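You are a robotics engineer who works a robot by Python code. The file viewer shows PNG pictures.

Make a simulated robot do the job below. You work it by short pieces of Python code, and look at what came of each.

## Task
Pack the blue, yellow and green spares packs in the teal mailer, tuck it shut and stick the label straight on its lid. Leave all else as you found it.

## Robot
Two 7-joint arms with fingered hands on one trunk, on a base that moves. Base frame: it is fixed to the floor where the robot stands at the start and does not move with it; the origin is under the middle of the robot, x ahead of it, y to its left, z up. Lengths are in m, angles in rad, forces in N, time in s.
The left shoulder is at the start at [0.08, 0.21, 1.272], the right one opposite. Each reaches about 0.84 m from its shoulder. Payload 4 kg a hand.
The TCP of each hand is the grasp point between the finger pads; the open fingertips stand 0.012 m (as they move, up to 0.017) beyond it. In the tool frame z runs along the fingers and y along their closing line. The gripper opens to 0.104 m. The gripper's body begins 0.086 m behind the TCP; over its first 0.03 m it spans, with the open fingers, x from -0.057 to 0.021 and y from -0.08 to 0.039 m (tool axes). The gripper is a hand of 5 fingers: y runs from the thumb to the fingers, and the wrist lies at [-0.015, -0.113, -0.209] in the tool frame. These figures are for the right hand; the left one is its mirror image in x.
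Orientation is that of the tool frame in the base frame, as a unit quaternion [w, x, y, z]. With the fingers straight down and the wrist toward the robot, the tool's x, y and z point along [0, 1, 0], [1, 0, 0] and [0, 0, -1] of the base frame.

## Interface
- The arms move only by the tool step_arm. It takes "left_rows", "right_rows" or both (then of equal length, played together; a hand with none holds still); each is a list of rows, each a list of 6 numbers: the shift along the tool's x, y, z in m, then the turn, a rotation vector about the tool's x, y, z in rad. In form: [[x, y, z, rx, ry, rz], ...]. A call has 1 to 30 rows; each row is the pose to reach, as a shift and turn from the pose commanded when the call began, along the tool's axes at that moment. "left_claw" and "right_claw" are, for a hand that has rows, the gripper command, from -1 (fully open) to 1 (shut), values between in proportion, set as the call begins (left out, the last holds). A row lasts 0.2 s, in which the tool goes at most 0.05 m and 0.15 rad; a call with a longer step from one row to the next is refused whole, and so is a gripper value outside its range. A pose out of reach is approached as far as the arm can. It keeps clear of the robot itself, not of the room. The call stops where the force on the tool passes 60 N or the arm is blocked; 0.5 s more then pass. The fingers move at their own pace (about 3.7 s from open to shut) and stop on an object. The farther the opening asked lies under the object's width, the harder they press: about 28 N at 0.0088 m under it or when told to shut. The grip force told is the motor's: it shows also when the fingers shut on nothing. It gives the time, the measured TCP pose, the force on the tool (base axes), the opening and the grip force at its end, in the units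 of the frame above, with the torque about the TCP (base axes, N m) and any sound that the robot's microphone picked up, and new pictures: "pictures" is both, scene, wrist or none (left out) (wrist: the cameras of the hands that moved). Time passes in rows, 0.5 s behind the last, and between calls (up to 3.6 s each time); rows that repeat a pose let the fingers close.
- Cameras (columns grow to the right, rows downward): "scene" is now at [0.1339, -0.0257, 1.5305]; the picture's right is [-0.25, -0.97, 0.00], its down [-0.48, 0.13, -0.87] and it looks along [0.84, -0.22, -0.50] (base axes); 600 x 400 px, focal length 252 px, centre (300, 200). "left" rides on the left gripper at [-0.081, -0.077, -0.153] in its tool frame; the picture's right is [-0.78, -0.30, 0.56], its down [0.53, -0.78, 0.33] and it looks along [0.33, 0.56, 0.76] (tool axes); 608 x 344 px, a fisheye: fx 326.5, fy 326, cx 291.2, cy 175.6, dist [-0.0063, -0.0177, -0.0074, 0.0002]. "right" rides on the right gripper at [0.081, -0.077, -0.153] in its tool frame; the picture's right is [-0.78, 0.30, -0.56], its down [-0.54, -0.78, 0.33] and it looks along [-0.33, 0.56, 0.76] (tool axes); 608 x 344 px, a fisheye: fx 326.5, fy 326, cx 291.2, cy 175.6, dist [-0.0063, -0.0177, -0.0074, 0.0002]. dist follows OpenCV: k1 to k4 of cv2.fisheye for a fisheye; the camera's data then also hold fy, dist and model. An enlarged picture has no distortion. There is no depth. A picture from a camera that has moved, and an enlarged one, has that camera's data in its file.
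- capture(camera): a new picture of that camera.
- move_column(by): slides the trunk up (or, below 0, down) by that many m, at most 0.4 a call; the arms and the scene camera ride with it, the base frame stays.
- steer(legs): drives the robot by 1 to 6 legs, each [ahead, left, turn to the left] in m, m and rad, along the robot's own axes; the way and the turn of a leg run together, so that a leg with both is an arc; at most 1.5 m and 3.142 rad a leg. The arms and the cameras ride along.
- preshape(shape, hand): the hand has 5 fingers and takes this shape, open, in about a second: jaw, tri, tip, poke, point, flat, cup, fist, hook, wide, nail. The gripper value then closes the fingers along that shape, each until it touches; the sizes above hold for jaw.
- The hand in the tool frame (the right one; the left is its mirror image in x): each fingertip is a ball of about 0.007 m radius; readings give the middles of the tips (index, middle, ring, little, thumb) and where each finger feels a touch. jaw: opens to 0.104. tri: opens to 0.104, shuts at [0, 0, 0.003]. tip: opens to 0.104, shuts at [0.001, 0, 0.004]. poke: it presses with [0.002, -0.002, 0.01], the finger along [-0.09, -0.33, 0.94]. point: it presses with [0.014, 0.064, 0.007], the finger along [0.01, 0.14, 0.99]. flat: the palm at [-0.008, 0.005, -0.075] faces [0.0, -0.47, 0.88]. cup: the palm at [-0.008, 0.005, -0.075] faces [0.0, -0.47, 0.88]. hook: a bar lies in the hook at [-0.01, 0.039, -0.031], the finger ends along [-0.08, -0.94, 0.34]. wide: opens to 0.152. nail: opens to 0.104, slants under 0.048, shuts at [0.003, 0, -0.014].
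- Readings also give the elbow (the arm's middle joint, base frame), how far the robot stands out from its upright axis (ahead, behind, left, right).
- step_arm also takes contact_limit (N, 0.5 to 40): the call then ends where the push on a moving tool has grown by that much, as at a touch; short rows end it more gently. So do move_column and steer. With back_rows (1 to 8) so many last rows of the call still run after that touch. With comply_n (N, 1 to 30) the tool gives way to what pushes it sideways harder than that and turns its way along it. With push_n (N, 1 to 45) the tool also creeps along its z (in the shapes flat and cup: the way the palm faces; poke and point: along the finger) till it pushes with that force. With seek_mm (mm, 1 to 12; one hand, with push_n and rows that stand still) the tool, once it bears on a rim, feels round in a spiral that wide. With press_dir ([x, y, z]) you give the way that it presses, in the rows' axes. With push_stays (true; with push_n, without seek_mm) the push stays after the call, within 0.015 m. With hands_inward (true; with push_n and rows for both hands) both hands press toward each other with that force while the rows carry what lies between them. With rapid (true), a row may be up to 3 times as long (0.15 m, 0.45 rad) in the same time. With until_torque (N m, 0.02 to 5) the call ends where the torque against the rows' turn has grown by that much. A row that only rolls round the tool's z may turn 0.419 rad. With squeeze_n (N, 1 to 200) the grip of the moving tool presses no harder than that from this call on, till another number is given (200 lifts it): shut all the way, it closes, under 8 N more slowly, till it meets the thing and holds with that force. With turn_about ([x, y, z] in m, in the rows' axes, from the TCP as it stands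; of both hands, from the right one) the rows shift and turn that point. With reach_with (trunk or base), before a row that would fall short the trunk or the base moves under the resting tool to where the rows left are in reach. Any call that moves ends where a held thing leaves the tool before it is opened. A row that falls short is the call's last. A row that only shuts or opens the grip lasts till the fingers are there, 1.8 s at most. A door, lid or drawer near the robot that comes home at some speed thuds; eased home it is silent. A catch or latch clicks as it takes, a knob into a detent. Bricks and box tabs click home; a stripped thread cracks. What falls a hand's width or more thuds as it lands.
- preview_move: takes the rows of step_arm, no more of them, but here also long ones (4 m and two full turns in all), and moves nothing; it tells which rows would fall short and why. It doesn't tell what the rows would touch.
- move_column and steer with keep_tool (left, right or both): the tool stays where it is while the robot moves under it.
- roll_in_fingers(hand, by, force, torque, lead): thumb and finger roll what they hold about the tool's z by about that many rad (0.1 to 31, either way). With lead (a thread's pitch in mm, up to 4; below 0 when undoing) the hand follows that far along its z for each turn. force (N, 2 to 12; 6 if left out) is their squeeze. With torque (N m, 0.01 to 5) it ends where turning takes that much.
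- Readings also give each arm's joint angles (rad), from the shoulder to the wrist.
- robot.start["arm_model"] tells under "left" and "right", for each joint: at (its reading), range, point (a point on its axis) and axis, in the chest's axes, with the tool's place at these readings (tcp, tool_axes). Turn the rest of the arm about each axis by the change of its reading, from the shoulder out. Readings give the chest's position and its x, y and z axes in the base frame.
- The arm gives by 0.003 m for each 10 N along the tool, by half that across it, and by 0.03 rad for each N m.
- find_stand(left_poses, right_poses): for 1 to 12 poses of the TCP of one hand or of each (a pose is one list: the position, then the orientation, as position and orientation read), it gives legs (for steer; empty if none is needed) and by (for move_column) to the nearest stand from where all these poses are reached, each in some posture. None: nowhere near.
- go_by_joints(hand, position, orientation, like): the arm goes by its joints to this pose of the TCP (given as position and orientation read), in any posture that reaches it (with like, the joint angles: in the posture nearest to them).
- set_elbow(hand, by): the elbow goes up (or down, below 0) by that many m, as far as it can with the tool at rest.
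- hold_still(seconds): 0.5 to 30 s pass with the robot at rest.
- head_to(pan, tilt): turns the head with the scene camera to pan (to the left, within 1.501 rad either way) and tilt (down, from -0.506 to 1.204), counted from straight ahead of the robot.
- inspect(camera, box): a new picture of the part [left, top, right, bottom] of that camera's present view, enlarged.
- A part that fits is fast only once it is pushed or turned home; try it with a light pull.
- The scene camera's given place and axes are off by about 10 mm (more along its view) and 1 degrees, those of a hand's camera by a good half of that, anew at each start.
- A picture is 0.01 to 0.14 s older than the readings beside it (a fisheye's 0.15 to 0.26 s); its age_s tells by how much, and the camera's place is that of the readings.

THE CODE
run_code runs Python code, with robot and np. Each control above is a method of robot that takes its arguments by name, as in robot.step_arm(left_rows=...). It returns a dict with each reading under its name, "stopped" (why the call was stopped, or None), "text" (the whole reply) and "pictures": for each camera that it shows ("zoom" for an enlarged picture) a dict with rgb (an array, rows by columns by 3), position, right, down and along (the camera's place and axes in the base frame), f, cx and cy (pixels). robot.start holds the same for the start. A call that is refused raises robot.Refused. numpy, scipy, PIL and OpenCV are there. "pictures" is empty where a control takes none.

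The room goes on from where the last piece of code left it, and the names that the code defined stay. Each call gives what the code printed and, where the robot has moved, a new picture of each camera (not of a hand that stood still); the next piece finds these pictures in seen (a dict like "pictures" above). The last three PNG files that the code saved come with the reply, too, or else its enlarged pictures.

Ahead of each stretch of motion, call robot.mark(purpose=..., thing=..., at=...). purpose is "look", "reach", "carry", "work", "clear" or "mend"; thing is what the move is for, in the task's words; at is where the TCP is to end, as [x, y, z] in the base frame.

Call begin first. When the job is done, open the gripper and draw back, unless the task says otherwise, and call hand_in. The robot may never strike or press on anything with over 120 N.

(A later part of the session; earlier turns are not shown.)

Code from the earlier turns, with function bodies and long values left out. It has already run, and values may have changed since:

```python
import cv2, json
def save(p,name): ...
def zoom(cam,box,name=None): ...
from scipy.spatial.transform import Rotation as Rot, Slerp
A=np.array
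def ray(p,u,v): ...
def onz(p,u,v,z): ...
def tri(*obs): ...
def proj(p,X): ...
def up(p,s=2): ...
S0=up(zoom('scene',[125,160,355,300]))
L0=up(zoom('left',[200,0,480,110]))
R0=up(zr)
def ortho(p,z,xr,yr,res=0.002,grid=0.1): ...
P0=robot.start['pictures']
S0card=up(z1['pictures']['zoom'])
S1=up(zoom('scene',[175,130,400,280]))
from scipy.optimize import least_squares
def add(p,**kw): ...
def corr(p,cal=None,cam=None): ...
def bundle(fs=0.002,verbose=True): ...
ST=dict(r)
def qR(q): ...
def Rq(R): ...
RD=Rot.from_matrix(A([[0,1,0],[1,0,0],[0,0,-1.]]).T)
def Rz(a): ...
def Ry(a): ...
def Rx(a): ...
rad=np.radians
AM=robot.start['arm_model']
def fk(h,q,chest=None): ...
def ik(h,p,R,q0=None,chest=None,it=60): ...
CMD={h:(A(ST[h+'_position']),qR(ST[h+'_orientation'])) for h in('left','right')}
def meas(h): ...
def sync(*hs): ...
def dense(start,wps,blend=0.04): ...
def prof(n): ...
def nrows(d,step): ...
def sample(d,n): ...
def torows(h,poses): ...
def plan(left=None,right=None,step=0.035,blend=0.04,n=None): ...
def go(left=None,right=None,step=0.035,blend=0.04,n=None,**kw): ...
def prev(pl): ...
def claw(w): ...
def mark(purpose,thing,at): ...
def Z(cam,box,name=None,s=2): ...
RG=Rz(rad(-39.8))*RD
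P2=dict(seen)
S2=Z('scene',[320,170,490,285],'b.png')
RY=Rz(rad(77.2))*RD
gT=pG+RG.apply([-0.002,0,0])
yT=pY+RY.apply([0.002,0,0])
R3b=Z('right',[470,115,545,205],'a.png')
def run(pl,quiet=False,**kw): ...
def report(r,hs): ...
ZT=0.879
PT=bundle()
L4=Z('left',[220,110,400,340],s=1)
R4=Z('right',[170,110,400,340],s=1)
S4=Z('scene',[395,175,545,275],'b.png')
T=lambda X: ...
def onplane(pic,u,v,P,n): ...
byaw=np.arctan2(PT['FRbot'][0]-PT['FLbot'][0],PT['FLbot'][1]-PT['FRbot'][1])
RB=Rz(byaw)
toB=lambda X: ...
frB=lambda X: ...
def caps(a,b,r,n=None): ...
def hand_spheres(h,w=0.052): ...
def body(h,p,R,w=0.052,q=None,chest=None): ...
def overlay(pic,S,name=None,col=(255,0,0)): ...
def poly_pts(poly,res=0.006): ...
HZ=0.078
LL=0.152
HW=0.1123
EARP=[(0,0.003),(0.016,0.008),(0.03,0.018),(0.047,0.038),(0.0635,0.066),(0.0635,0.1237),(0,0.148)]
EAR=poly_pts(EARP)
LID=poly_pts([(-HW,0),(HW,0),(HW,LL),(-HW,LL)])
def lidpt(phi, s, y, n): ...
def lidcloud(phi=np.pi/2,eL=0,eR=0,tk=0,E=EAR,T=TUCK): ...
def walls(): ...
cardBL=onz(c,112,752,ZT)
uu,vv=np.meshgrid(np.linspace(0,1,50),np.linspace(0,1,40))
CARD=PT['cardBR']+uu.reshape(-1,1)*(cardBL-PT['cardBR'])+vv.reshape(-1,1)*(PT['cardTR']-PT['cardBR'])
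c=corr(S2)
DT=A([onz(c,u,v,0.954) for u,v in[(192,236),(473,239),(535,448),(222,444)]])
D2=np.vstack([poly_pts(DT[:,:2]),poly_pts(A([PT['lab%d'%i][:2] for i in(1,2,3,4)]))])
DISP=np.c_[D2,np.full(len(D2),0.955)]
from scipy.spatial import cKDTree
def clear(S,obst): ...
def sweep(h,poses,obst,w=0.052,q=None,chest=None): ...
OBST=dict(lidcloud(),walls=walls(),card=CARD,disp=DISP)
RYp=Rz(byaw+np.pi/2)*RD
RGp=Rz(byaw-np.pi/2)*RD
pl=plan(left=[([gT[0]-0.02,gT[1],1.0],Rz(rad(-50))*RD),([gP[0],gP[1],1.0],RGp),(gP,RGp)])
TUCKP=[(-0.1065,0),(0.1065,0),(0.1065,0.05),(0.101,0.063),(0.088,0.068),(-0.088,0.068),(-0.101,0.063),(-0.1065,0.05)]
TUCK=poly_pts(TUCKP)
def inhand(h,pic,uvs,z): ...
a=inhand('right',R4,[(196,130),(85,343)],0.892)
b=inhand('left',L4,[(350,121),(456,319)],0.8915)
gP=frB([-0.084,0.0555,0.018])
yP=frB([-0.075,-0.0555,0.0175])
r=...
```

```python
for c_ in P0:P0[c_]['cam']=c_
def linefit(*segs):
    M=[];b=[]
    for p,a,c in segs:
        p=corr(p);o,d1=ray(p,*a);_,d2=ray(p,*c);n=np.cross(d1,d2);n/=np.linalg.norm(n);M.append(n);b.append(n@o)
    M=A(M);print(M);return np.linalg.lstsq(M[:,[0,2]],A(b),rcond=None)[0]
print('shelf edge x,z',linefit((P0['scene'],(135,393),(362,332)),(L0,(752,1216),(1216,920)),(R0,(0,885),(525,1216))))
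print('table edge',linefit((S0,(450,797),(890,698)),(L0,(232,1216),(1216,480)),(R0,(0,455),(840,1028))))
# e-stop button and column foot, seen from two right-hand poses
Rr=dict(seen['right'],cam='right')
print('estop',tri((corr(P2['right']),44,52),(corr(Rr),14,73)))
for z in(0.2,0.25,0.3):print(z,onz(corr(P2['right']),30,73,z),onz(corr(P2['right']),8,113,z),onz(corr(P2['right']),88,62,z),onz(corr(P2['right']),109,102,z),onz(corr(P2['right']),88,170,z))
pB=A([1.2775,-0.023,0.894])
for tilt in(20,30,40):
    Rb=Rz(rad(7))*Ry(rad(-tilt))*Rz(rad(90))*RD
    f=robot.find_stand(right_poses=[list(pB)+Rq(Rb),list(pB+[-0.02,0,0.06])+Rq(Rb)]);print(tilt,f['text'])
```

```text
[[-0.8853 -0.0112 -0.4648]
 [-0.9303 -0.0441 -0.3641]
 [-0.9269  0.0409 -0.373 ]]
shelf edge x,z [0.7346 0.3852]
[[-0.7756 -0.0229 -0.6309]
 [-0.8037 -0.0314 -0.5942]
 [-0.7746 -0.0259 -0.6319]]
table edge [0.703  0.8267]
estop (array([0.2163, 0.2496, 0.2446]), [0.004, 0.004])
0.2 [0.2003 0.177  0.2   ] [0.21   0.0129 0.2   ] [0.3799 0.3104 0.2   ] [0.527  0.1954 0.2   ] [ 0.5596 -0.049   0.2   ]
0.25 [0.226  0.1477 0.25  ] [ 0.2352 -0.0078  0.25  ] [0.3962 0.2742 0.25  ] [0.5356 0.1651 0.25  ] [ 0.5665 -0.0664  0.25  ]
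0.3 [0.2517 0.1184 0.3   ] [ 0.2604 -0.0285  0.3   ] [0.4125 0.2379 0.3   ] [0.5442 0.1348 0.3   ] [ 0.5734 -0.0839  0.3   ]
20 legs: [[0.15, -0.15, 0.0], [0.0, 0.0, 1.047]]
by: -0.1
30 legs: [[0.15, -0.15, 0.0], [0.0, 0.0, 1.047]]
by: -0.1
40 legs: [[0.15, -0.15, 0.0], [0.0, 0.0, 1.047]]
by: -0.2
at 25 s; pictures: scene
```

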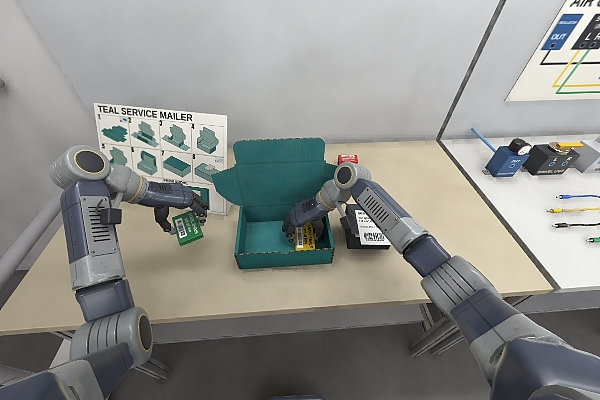

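```python
def linefit(*segs):
    def res(x):
        P=A([x[0],0,x[1]]);u=A([-np.sin(x[2]),np.cos(x[2]),0]);o=[]
        for p,*uvs in segs:
            for uv in uvs:
                c,d=ray(corr(p),*uv);n=np.cross(u,P-c);n/=np.linalg.norm(n);o.append(n@d)
        return o
    s=least_squares(res,[0.7,0.5,0.03]);return s.x,s.fun
print('shelf',linefit((P0['scene'],(135,393),(362,332)),(L0,(752,1216),(1216,920)),(R0,(0,885),(525,1216))))
print('table',linefit((S0,(450,797),(890,698)),(L0,(232,1216),(1216,480)),(R0,(0,455),(840,1028))))
rg=A(AM['right']['range'])
def chest_at(x,y,hd,z=1.271):return (A([x+0.003,y+0.003,z]),Rz(hd).as_matrix())
for tilt in(25,35):
  Rb=Rz(rad(7))*Ry(rad(-tilt))*Rz(rad(90))*RD
  for x,y,hd,z in[(0.52,-0.08,0,1.271),(0.52,-0.08,0,1.2),(0.48,-0.1,30,1.271),(0.46,-0.15,45,1.271),(0.46,-0.15,45,1.22),(0.44,-0.18,60,1.271),(0.48,-0.15,45,1.271)]:
    ch=chest_at(x,y,rad(hd),z);print(tilt,x,y,hd,z,end=' ')
    sweep('right',[(pB+[-0.02,0,0.06],Rb),(pB,Rb)],{k:OBST[k] for k in('earR','tuck','disp')},0.08,[0.6,1.2,-0.7,0.6,1.0,-1.2,-1.4],ch)
```

```text
shelf (array([ 0.7233,  0.4039, -0.0018]), array([ 0.003 , -0.006 ,  0.0037, -0.0137, -0.0036,  0.0151]))
table (array([0.7075, 0.8198, 0.0361]), array([-0.0031, -0.0016,  0.0012, -0.0009,  0.0005,  0.002 ]))
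25 0.52 -0.08 0 1.271 right ik err 0.0508 q [-0.225   1.2547 -0.6049  0.0449  1.3677 -0.8492 -1.9641] {'earR': (0.0766, 1), 'tuck': (0.1202, 1), 'disp': (0.1345, 1), 'table': (0.0008, 1), 'wall': (0.0268, 1)}
25 0.52 -0.08 0 1.2 right ik err 0.0365 q [-0.2209  1.3663 -0.6167  0.0449  1.328  -0.9544 -1.8709] {'earR': (0.0659, 1), 'tuck': (0.1212, 0), 'disp': (0.0948, 1), 'table': (0.0008, 1), 'wall': (0.0268, 1)}
25 0.48 -0.1 30 1.271 right ik err 0.0001 q [ 0.3715  1.2333 -0.5242  0.0637  1.2875 -0.976  -2.0018] {'earR': (0.0467, 1), 'tuck': (0.093, 1), 'disp': (0.0963, 0), 'table': (0.0008, 1), 'wall': (0.0268, 1)}
25 0.46 -0.15 45 1.271 right ik err 0.0001 q [ 0.6908  1.1306 -0.5438  0.2894  1.2138 -1.0049 -1.8745] {'earR': (0.0496, 1), 'tuck': (0.111, 1), 'disp': (0.0843, 0), 'table': (0.0008, 1), 'wall': (0.0268, 1)}
25 0.46 -0.15 45 1.22 right ik err 0.0 q [ 0.7416  1.1406 -0.5727  0.468   1.1594 -1.1018 -1.7176] {'earR': (0.0572, 1), 'tuck': (0.1293, 1), 'disp': (0.0492, 0), 'table': (0.0008, 1), 'wall': (0.0268, 1)}
25 0.44 -0.18 60 1.271 right ik err 0.0001 q [ 0.9993  1.1191 -0.5072  0.3093  1.1849 -1.0433 -1.9066] {'earR': (0.0352, 1), 'tuck': (0.0964, 1), 'disp': (0.0812, 0), 'table': (0.0008, 1), 'wall': (0.0268, 1)}
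25 0.48 -0.15 45 1.271 right ik err 0.0 q [ 0.7582  1.0229 -0.5904  0.5221  1.1583 -1.0344 -1.749 ] {'earR': (0.0628, 1), 'tuck': (0.1311, 1), 'disp': (0.0681, 0), 'table': (0.0008, 1), 'wall': (0.0268, 1)}
35 0.52 -0.08 0 1.271 right ik err 0.0293 q [-0.2283  1.2222 -0.5695  0.0449  1.431  -0.7423 -2.1444] {'earR': (0.0689, 1), 'tuck': (0.1192, 1), 'disp': (0.1259, 1), 'table': (0.0003, 1), 'wall': (0.0325, 1)}
35 0.52 -0.08 0 1.2 right ik err 0.0128 q [-0.2234  1.338  -0.5865  0.0449  1.369  -0.8474 -2.0258] {'earR': (0.061, 1), 'tuck': (0.1209, 1), 'disp': (0.0822, 0), 'table': (0.0003, 1), 'wall': (0.0325, 1)}
35 0.48 -0.1 30 1.271 right ik err 0.0001 q [ 0.4975  1.011  -0.5988  0.4872  1.2355 -0.8753 -1.9281] {'earR': (0.0688, 1), 'tuck': (0.1334, 1), 'disp': (0.0642, 0), 'table': (0.0003, 1), 'wall': (0.0325, 1)}
35 0.46 -0.15 45 1.271 right ik err 0.0 q [ 0.7842  0.9579 -0.5933  0.5915  1.1745 -0.8916 -1.8689] {'earR': (0.0743, 1), 'tuck': (0.1387, 1), 'disp': (0.055, 0), 'table': (0.0003, 1), 'wall': (0.0325, 1)}
35 0.46 -0.15 45 1.22 right ik err 0.0002 q [ 0.8228  0.9898 -0.6117  0.7276  1.1139 -0.9853 -1.7253] {'earR': (0.0818, 1), 'tuck': (0.1503, 1), 'disp': (0.016, 1), 'table': (0.0003, 1), 'wall': (0.0325, 1)}
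35 0.44 -0.18 60 1.271 right ik err 0.0 q [ 1.087   0.9459 -0.549   0.6038  1.1583 -0.9366 -1.9156] {'earR': (0.0587, 1), 'tuck': (0.1268, 1), 'disp': (0.0497, 0), 'table': (0.0003, 1), 'wall': (0.0325, 1)}
35 0.48 -0.15 45 1.271 right ik err 0.0 q [ 0.8378  0.8826 -0.6371  0.748   1.1225 -0.9079 -1.7798] {'earR': (0.0838, 1), 'tuck': (0.149, 1), 'disp': (0.0431, 1), 'table': (0.0003, 1), 'wall': (0.0325, 1)}
at 25 s; pictures: none, as the robot has not moved
```

```python
Su=Z('scene',[130,280,470,400],'a.png')
for z in(0.15,0.2,0.25,0.3):print(z,onz(corr(P0['scene']),135,393,z),onz(corr(P0['scene']),362,332,z),onz(corr(L0),752,1216,z),onz(corr(L0),1216,920,z),onz(corr(R0),0,885,z),onz(corr(R0),525,1216,z))
print('foot',onz(corr(P0['scene']),366,374,0),onz(corr(P0['right']),237,268,0))
```

```text
0.15 [0.8514 0.5736 0.15  ] [ 0.8661 -0.5862  0.15  ] [0.8184 0.3114 0.15  ] [ 0.8398 -0.1402  0.15  ] [0.833  0.2492 0.15  ] [ 0.8083 -0.3096  0.15  ]
0.2 [0.8254 0.5519 0.2   ] [ 0.8396 -0.5658  0.2   ] [0.7991 0.3061 0.2   ] [ 0.8195 -0.1244  0.2   ] [0.8121 0.2326 0.2   ] [ 0.7886 -0.2999  0.2   ]
0.25 [0.7995 0.5302 0.25  ] [ 0.8131 -0.5453  0.25  ] [0.7798 0.3008 0.25  ] [ 0.7992 -0.1085  0.25  ] [0.7913 0.2161 0.25  ] [ 0.7689 -0.2902  0.25  ]
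0.3 [0.7735 0.5085 0.3   ] [ 0.7866 -0.5249  0.3   ] [0.7604 0.2955 0.3   ] [ 0.7789 -0.0927  0.3   ] [0.7704 0.1995 0.3   ] [ 0.7492 -0.2805  0.3   ]
foot [ 0.7202 -0.5603  0.    ] [ 0.7337 -0.5482  0.    ]
at 25 s; pictures: a.png
```

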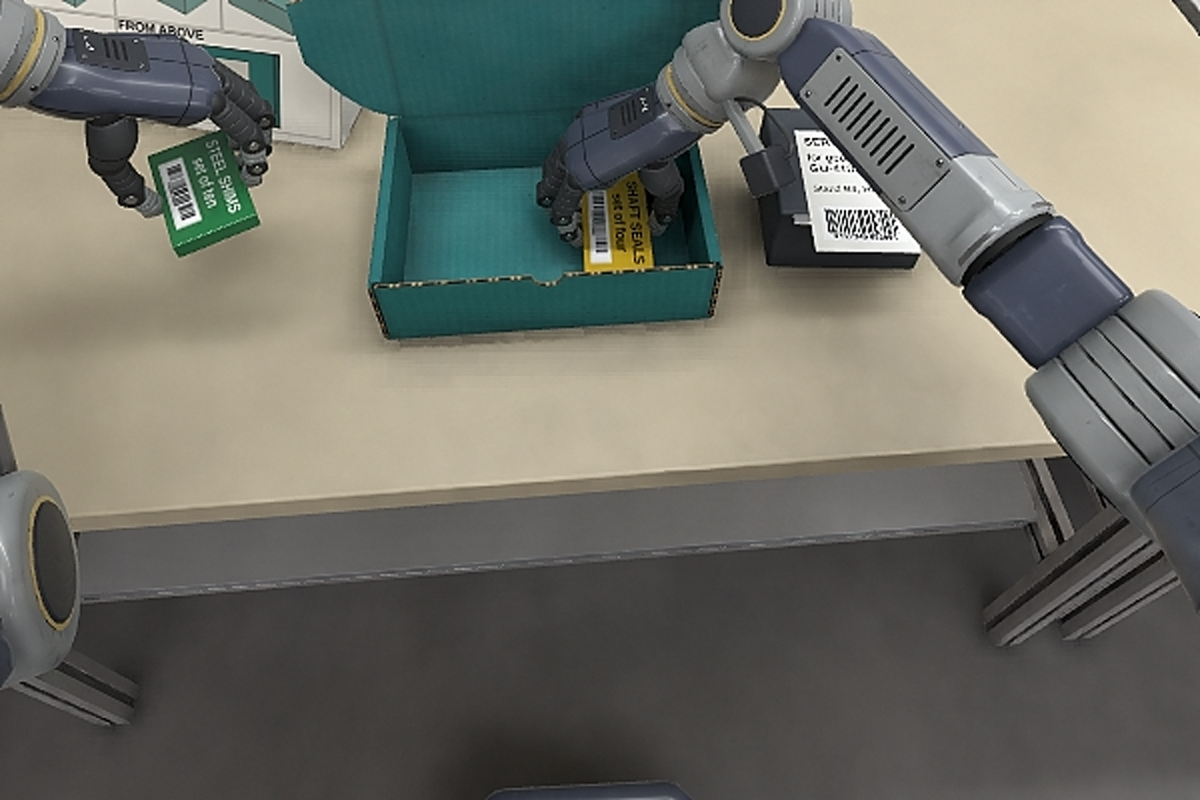

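```python
print('shelf',linefit((P0['scene'],(135,393),(362,332)),(Su,(100,602),(1020,526))))
print('table',linefit((S0,(450,797),(890,698)),(Su,(100,518),(1030,442))))
mark('clear','yellow spares pack',[0.78,-0.17,1.04])
p,R=CMD['right'];p=p+[0,0.002,0.001]
r=run({'right':[(p,R)]*2},right_claw=claw(0.062))
```

```text
shelf (array([0.7521, 0.3527, 0.0268]), array([-0.0044,  0.0044,  0.0034, -0.0034]))
table (array([0.6569, 0.8855, 0.0389]), array([-0.0011,  0.0011,  0.0003, -0.0003]))
t 25.5 stopped: None [] chest [0.3113, 0.0502, 1.271]
  right [0.8523 0.0172 0.8959] err [-0.0014  0.      0.0004] rot [-0.002   0.002   0.0037] F [-0.3, 0.3, 0.8] T [-0.04, -0.01, -0.01] w 0.0601 grip 0.1 q [0.271, 0.906, -0.916, 0.972, 1.272, -1.368, -1.211] touch None
at 25 s; pictures: scene, right
```

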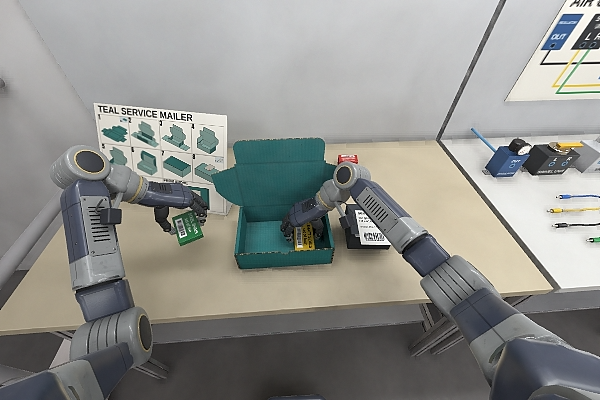

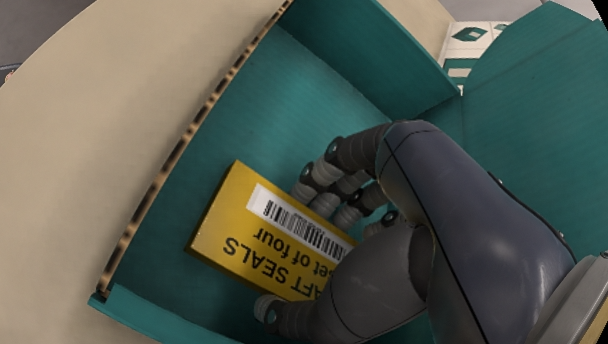

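```python
Rb=Rz(rad(7))*Ry(rad(-35))*Rz(rad(90))*RD
stand=A([0.45,-0.13]);hd=rad(45)
base0=A(ST['robot x, y, heading'][:2])
want=A([1.03,-0.24,1.07]);rel=Rz(-hd).apply(want-np.r_[stand,0])+np.r_[base0,0];Rrel=Rz(-hd)*Rb;print(rel)
gP=frB([-0.078,0.056,0.0165])
p,R=CMD['right']
pl=plan(right=[([p[0]-0.003,p[1]+0.003,1.02],R),([0.76,-0.15,1.06],Rz(rad(-15))*Ry(rad(-12))*R),(rel,Rrel)],left=[([gP[0]-0.004,gP[1]-0.002,1.0],RGp),(gP+[0,0,0.008],RGp)],step=0.04,blend=0.025)
sweep('right',pl['right'],OBST,0.06);sweep('left',pl['left'],OBST,0.048);prev(pl)
print([round(float(np.min(np.linalg.norm(body('left',*a)[:,None,:3]-body('right',*b)[None,:,:3],axis=2))),3) for a,b in zip(pl['left'],pl['right'])])
print(A([toB(p) for p,R in pl['left']]))
```

```text
[ 0.6393 -0.4411  1.07  ]
right ik err 0.0001 q [ 1.7028  0.6311 -0.5481  1.8872  1.2642 -1.8392 -1.5638] {'lid': (0.0174, 0), 'earL': (0.1155, 2), 'earR': (0.0138, 0), 'tuck': (0.0256, 3), 'walls': (0.0025, 0), 'card': (0.1966, 0), 'disp': (0.0676, 1), 'table': (0.014, 0), 'wall': (0.4182, 2)}
left ik err 0.0002 q [ 0.0955  0.7255 -0.2603  1.0665  0.8111 -1.6305 -1.3158] {'lid': (0.0203, 18), 'earL': (0.018, 18), 'earR': (0.1221, 12), 'tuck': (0.0322, 10), 'walls': (0.0029, 18), 'card': (0.1196, 3), 'disp': (0.1823, 15), 'table': (0.0125, 18), 'wall': (0.4364, 18)}
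every row is in reach
left fingertips at the last pose, as now bent (base frame): [[0.841, 0.096, 0.901], [0.858, 0.097, 0.901], [0.874, 0.099, 0.905], [0.89, 0.103, 0.917], [0.843, 0.162, 0.902]]
right fingertips at the last pose, as now bent (base frame): [[0.659, -0.412, 1.062], [0.67, -0.421, 1.072], [0.679, -0.427, 1.085], [0.683, -0.432, 1.104], [0.615, -0.475, 1.066]]
[0.216, 0.195, 0.173, 0.156, 0.168, 0.186, 0.206, 0.226, 0.248, 0.27, 0.293, 0.319, 0.356, 0.397, 0.438, 0.479, 0.514, 0.534, 0.541]
[[-0.094   0.2313  0.121 ]
 [-0.0932  0.2191  0.121 ]
 [-0.0921  0.2028  0.121 ]
 [-0.091   0.1866  0.121 ]
 [-0.0899  0.1704  0.121 ]
 [-0.0888  0.1541  0.121 ]
 [-0.0877  0.1379  0.121 ]
 [-0.0866  0.1216  0.121 ]
 [-0.0855  0.1054  0.121 ]
 [-0.0844  0.0891  0.121 ]
 [-0.0833  0.0729  0.1206]
 [-0.082   0.059   0.113 ]
 [-0.0811  0.0546  0.0977]
 [-0.0804  0.0549  0.0814]
 [-0.0797  0.0552  0.0652]
 [-0.079   0.0555  0.0489]
 [-0.0785  0.0558  0.0353]
 [-0.0781  0.0559  0.0272]
 [-0.078   0.056   0.0245]]
at 25 s; pictures: scene
```

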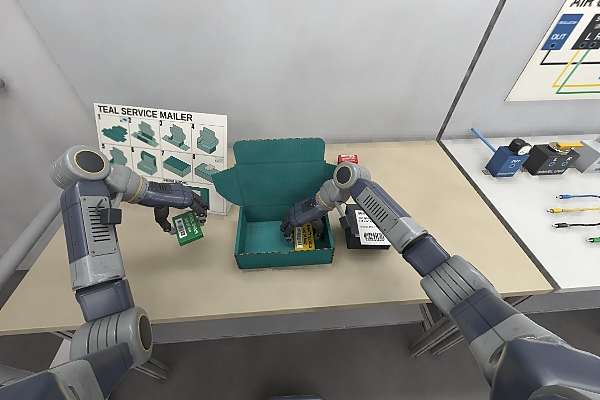

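```python
want=A([1.09,-0.2,1.07]);rel=Rz(-hd).apply(want-np.r_[stand,0])+np.r_[base0,0]
pl=plan(right=[([p[0]-0.003,p[1]+0.003,1.02],R),([0.78,-0.15,1.06],Rz(rad(-15))*Ry(rad(-12))*R),(rel,Rrel)],left=[([gP[0]-0.004,gP[1]-0.003,1.0],RGp),(gP+[0,0,0.008],RGp)],step=0.04,blend=0.025)
mark('carry','green spares pack',gP)
r=run(pl)
if not r['stopped']:
    r=go(left=[(gP+[0,0,-0.002],RGp)],step=0.004,contact_limit=2.5)
S6=Z('scene',[225,185,345,275],'a.png')
```

```text
t 30.2 stopped: None [] chest [0.3085, 0.0487, 1.2704]
  left [0.8452 0.1276 0.9065] err [-0.0017  0.0011  0.003 ] rot [-0.004  -0.0001  0.0037] F [0.1, -0.5, 0.1] T [0.02, -0.05, -0.03] w 0.0473 grip 14.5 q [0.101, 0.717, -0.253, 1.089, 0.813, -1.646, -1.311] touch [[-0.0059, 0.0257, 0.0044], [0.0106, 0.0262, 0.0031], [0.0272, 0.0254, 0.0005], None, [-0.0015, -0.029, 0.0034]]
  right [ 0.7102 -0.4557  1.0701] err [ 0.0001 -0.0005  0.0001] rot [0.003  0.0004 0.0045] F [-0.1, -0.5, -0.3] T [0.04, 0.02, 0.01] w 0.0616 grip 0.0 q [1.527, 0.733, -0.581, 1.726, 1.199, -1.686, -1.527] touch None
t 31.5 stopped: None [] chest [0.3083, 0.0486, 1.2704]
  left [0.8459 0.128  0.8964] err [-0.001   0.0015  0.0029] rot [-0.004  -0.0001  0.0037] F [-0.5, -0.2, 1.2] T [0.04, 0.01, -0.01] w 0.0473 grip 14.7 q [0.099, 0.71, -0.255, 1.066, 0.81, -1.623, -1.33] touch [[-0.006, 0.0258, 0.0044], [0.0102, 0.0266, 0.0034], [0.0273, 0.0248, 0.0008], None, [-0.0011, -0.0294, 0.003]]
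at 32 s; pictures: scene, right, left, a.png
```

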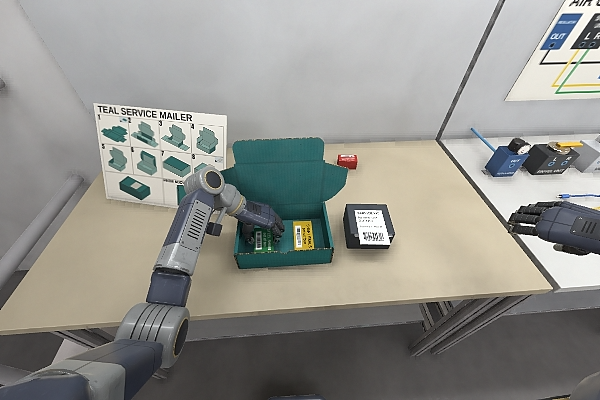

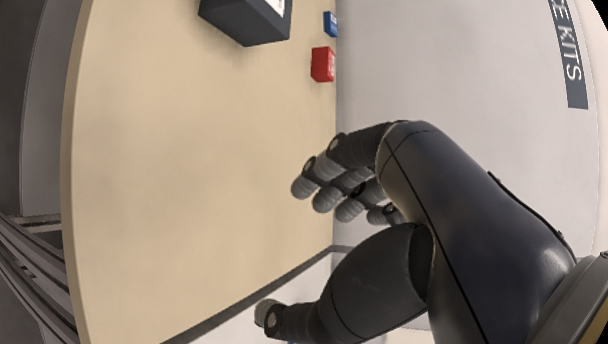

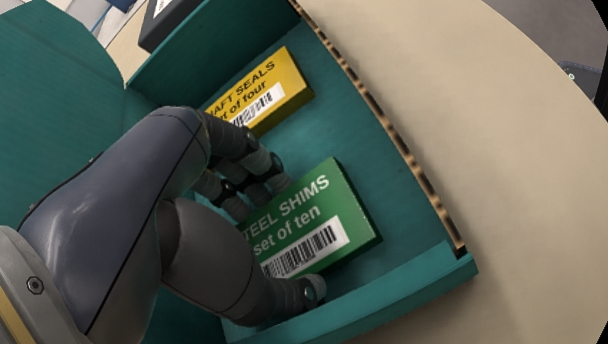

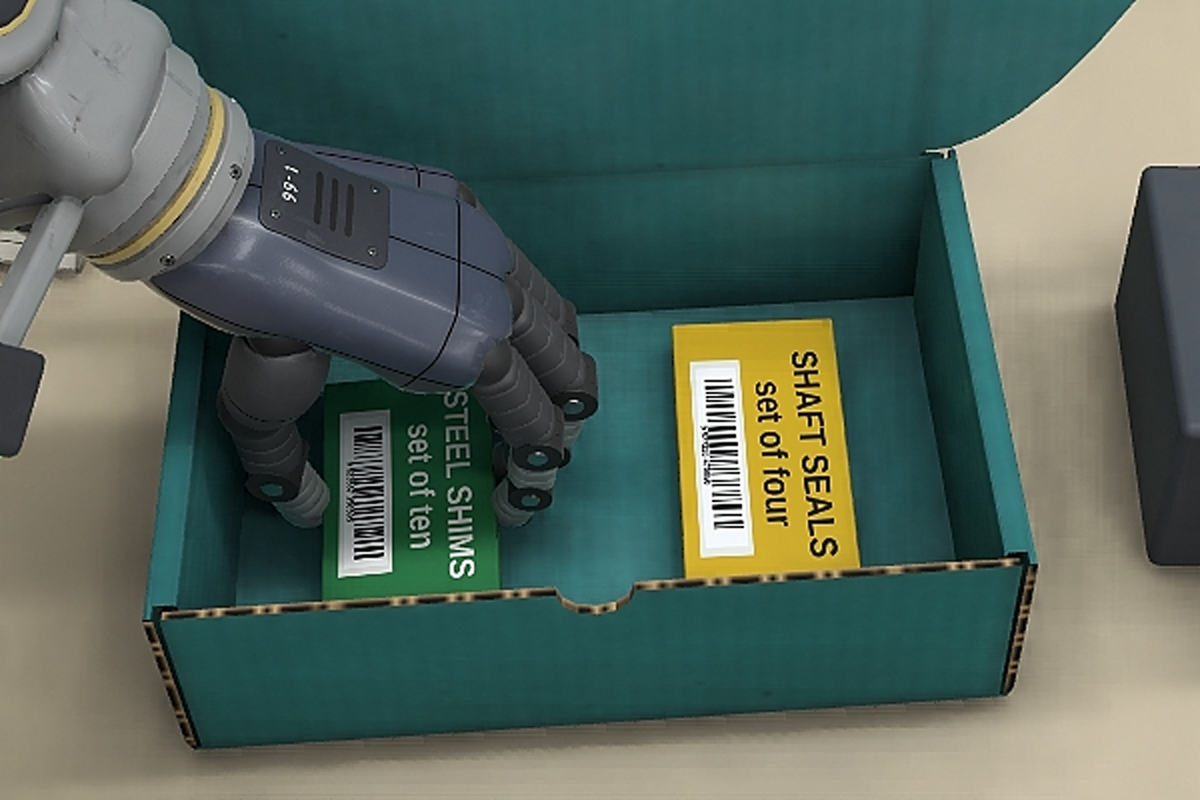

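```python
c=corr(S6)
print([toB(onz(c,u,v,0.895)) for u,v in[(673,326),(685,577),(831,320),(859,565),(499,588),(323,598)]],toB(onz(c,165,615,0.9555)),toB(onz(c,1020,563,0.9555)),toB(onz(c,218,400,0.95)))
R6b=Z('right',[290,0,370,90],'a.png')
```

```text
[array([-0.0175, -0.0288,  0.016 ]), array([-0.1173, -0.0267,  0.016 ]), array([-0.0189, -0.0831,  0.016 ]), array([-0.117 , -0.0814,  0.016 ]), array([-0.117 ,  0.0312,  0.016 ]), array([-0.1166,  0.0856,  0.016 ])] [-0.1568  0.1194  0.0765] [-0.1576 -0.1197  0.0765] [-0.0795  0.1119  0.071 ]
at 32 s; pictures: a.png
```

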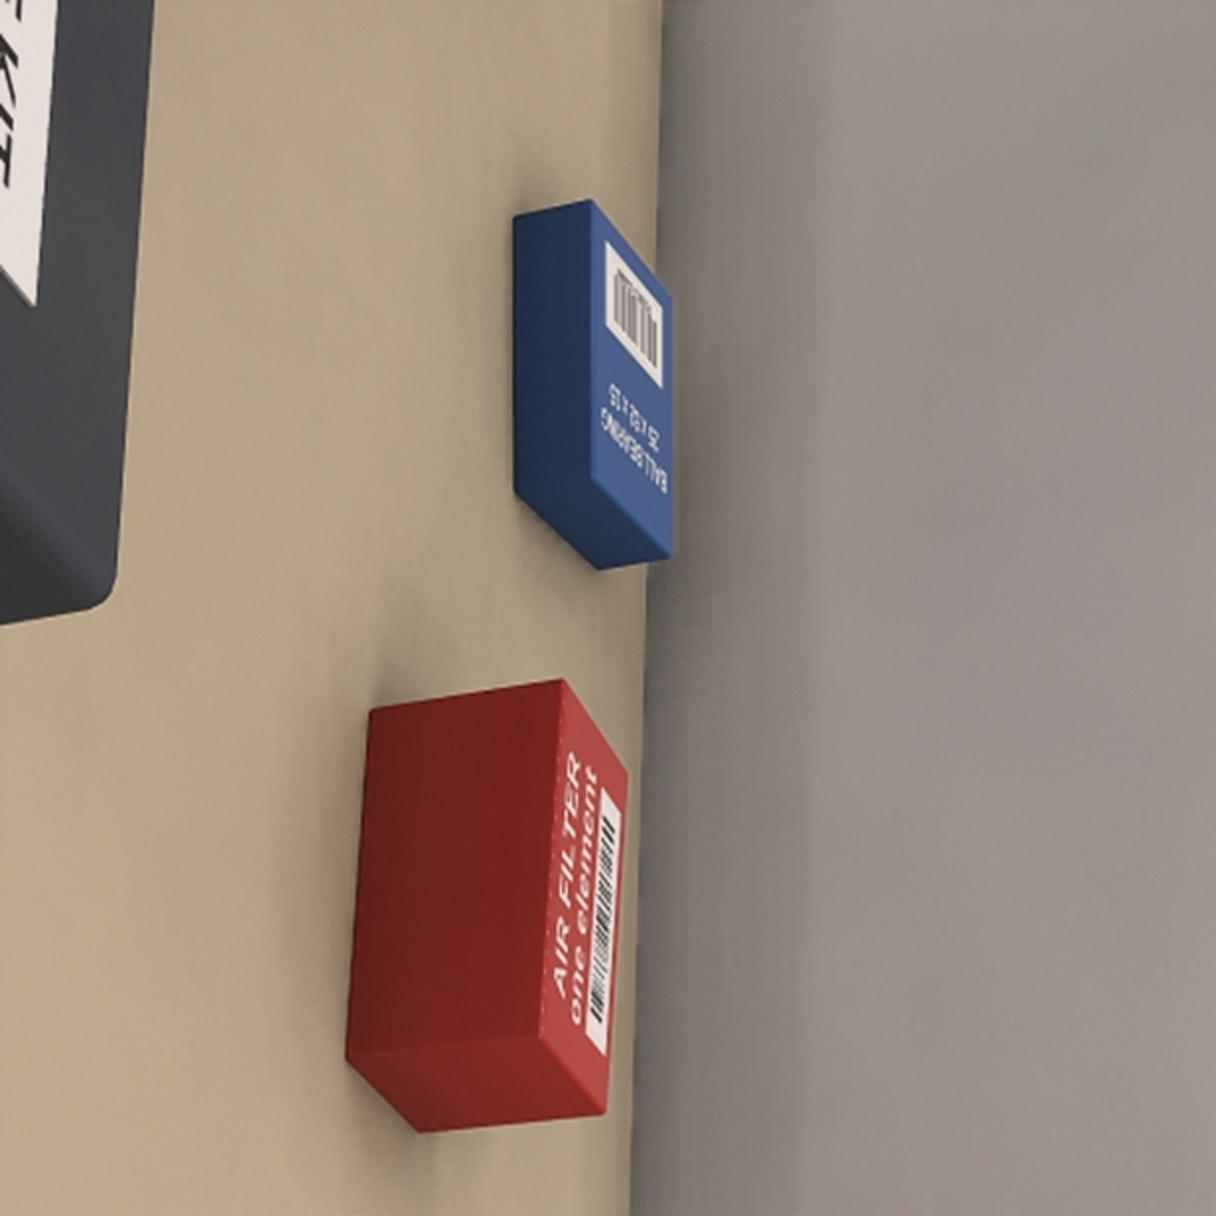

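```python
add(R6b,b1=(592,200),b2=(592,476),b3=(671,557),b4=(674,297),b1b=(513,217),b2b=(514,491),b3b=(598,570),red=(346,1057))
add(R3b,b1=(424,329),b2=(515,597),b3=(649,681),b4=(556,418),b1b=(318,374),b2b=(403,636),b3b=(539,714))
c=corr(R6b);print([onz(c,u,v,ZT) for u,v in[(513,217),(514,491),(598,570),(369,711),(346,1057),(419,1133)]])
FD=A([0,0.882,0.471]);FN=A([0,-0.471,0.882])
def flatR(f,n):
    f=A(f,float)/np.linalg.norm(f);n=A(n,float);n=n-f*(n@f);n/=np.linalg.norm(n)
    return Rot.from_matrix(np.stack([f,n,np.cross(f,n)],1)@np.linalg.inv(np.stack([FD,FN,np.cross(FD,FN)],1)))
a=rad(25)
REL=RB*flatR([np.cos(a),-np.sin(a),0],[-np.sin(a),-np.cos(a),0]);RER=RB*flatR([np.cos(a),np.sin(a),0],[-np.sin(a),np.cos(a),0])
tipF=A([0.011,0.106,-0.019])
readyL=frB([-0.06,0.25,0.17])-REL.apply(tipF);print(readyL)
p,R=CMD['left']
mid=Slerp([0,1],Rot.concatenate([R,REL]))(0.35)
pl=plan(left=[([p[0]-0.004,p[1]-0.004,1.01],R),([0.79,0.22,1.04],mid),(readyL,REL)],step=0.04,blend=0.02)
q=sweep('left',pl['left'],OBST,0.06);prev(pl)
sweep('left',[(frB(x)-REL.apply(tipF),REL) for x in([0.015,0.18,0.17],[-0.04,0.15,0.17],[-0.045,0.09,0.17])],{'card':CARD},0.06,q)
```

```text
[array([1.2433, 0.0008, 0.879 ]), array([ 1.25  , -0.0546,  0.879 ]), array([ 1.3062, -0.0472,  0.879 ]), array([ 1.1746, -0.1316,  0.879 ]), array([ 1.1695, -0.2005,  0.879 ]), array([ 1.2088, -0.2039,  0.879 ])]
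[0.7543 0.2927 1.06  ]
left ik err 0.0001 q [ 0.4063  0.2188  0.4384  1.5434  1.4982 -1.6876  0.1728] {'lid': (0.0206, 0), 'earL': (0.0185, 0), 'earR': (0.1182, 2), 'tuck': (0.0289, 3), 'walls': (-0.0001, 0), 'card': (0.1327, 0), 'disp': (0.1788, 1), 'table': (0.0124, 0), 'wall': (0.4368, 1)}
every row is in reach
left fingertips at the last pose, as now bent (base frame): [[0.784, 0.293, 1.068], [0.784, 0.293, 1.051], [0.783, 0.297, 1.035], [0.778, 0.308, 1.018], [0.72, 0.288, 1.063]]
left ik err 0.0001 q [ 0.0416 -0.0108  0.2303  1.7627  1.4846 -1.1174  0.2026] {'card': (0.1294, 0), 'table': (0.1022, 0), 'wall': (0.4591, 0)}
at 32 s; pictures: scene
```

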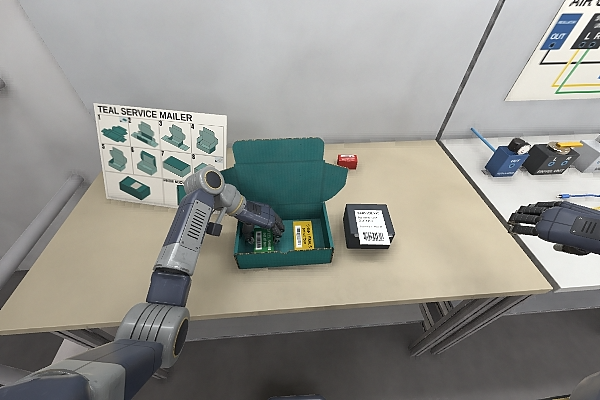

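```python
mark('clear','green spares pack',readyL)
p,R=CMD['left'];p=p+[0,-0.003,0.0005]
r=run({'left':[(p,R)]*2},left_claw=claw(0.062))
pl=plan(left=[([p[0]-0.004,p[1]-0.004,1.01],R),([0.79,0.22,1.04],mid),(readyL,REL)],step=0.04,blend=0.02)
r=run(pl)
S7=Z('scene',[225,185,345,275],'a.png')
if not r['stopped']:
    d=Rz(-hd/2).apply(np.r_[stand-base0,0])/np.sinc(hd/2/np.pi)
    mark('reach','blue spares pack',want)
    r=robot.steer(legs=[[float(d[0]),float(d[1]),float(hd)]]);ST.clear();ST.update(r);sync();report(r,['left','right']);print(r['robot x, y, heading'])
```

```text
t 32.4 stopped: None [] chest [0.3085, 0.0486, 1.2703]
  left [0.8458 0.1242 0.8954] err [-0.0011  0.0007  0.0014] rot [-0.004  -0.0001  0.0017] F [0.0, 0.1, 0.5] T [-0.03, -0.02, 0.0] w 0.0603 grip 0.1 q [0.094, 0.71, -0.257, 1.065, 0.81, -1.618, -1.326] touch None
t 37.3 stopped: None [] chest [0.3094, 0.0504, 1.2721]
  left [0.7527 0.2946 1.0618] err [-0.0016  0.0019  0.0018] rot [ 0.0039  0.0022 -0.0004] F [-0.9, 1.5, -0.4] T [0.01, -0.02, 0.04] w 0.0624 grip 0.1 q [0.733, 0.194, 0.059, 1.566, 1.567, -1.628, 0.187] touch None
t 40.2 stopped: None [] chest [0.4522, -0.1274, 1.2705]
  left [0.596  0.3584 1.0628] err [0. 0. 0.] rot [0. 0. 0.] F [-0.6, 0.2, -0.2] T [-0.03, 0.0, 0.0] w 0.0624 grip 0.1 q [0.733, 0.192, 0.059, 1.562, 1.571, -1.628, 0.188] touch None
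  right [ 1.0913 -0.2054  1.0682] err [0. 0. 0.] rot [0. 0. 0.] F [0.3, 0.4, 0.8] T [0.02, 0.0, 0.0] w 0.0616 grip 0.1 q [1.525, 0.731, -0.583, 1.723, 1.197, -1.684, -1.529] touch None
[0.4487, -0.1281, 0.784]
at 40 s; pictures: scene, right, left, a.png
```

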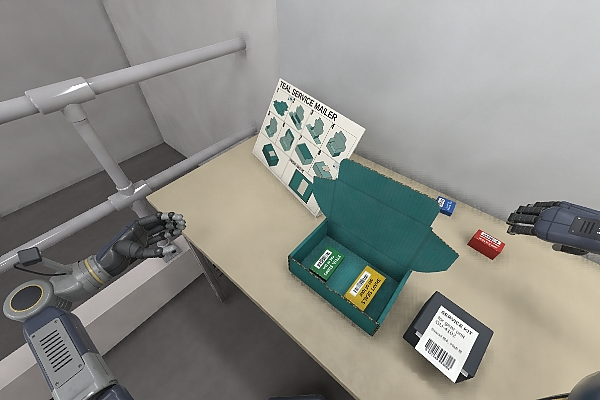

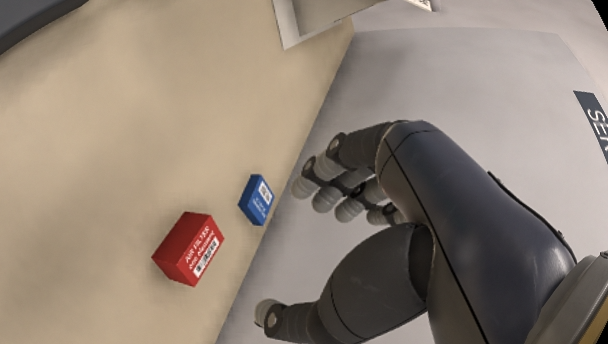

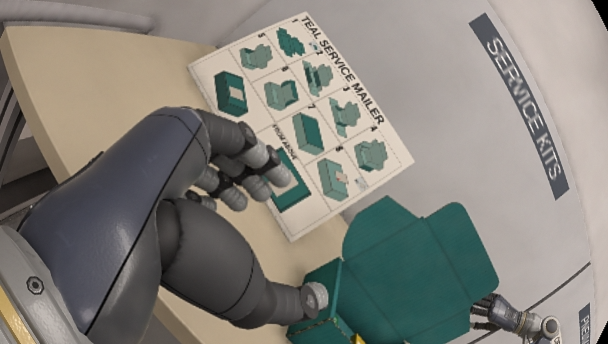

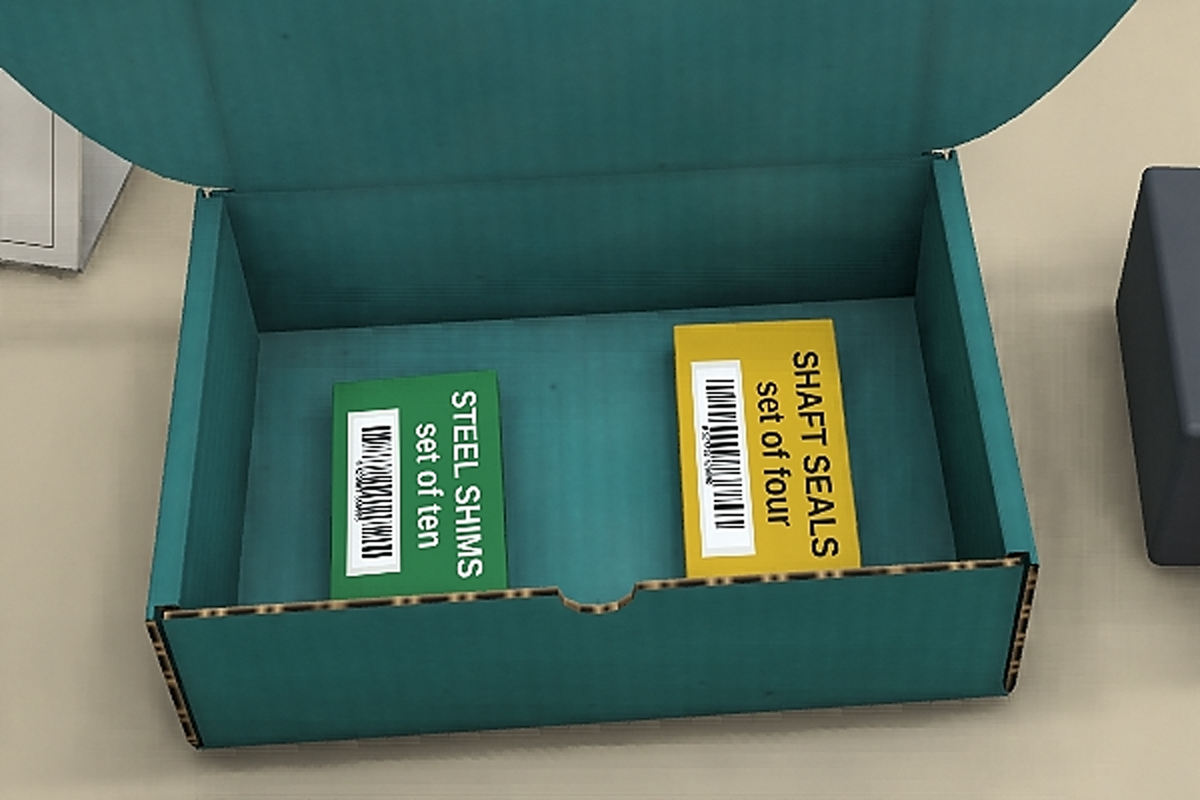

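```python
R8=Z('right',[140,160,300,300],'a.png')
S8=Z('scene',[280,150,520,390],'b.png')
S8l=Z('scene',[395,285,500,390],'c.png')
L8card=Z('left',[185,10,420,245])
```

```text
at 40 s; pictures: a.png, b.png, c.png
```

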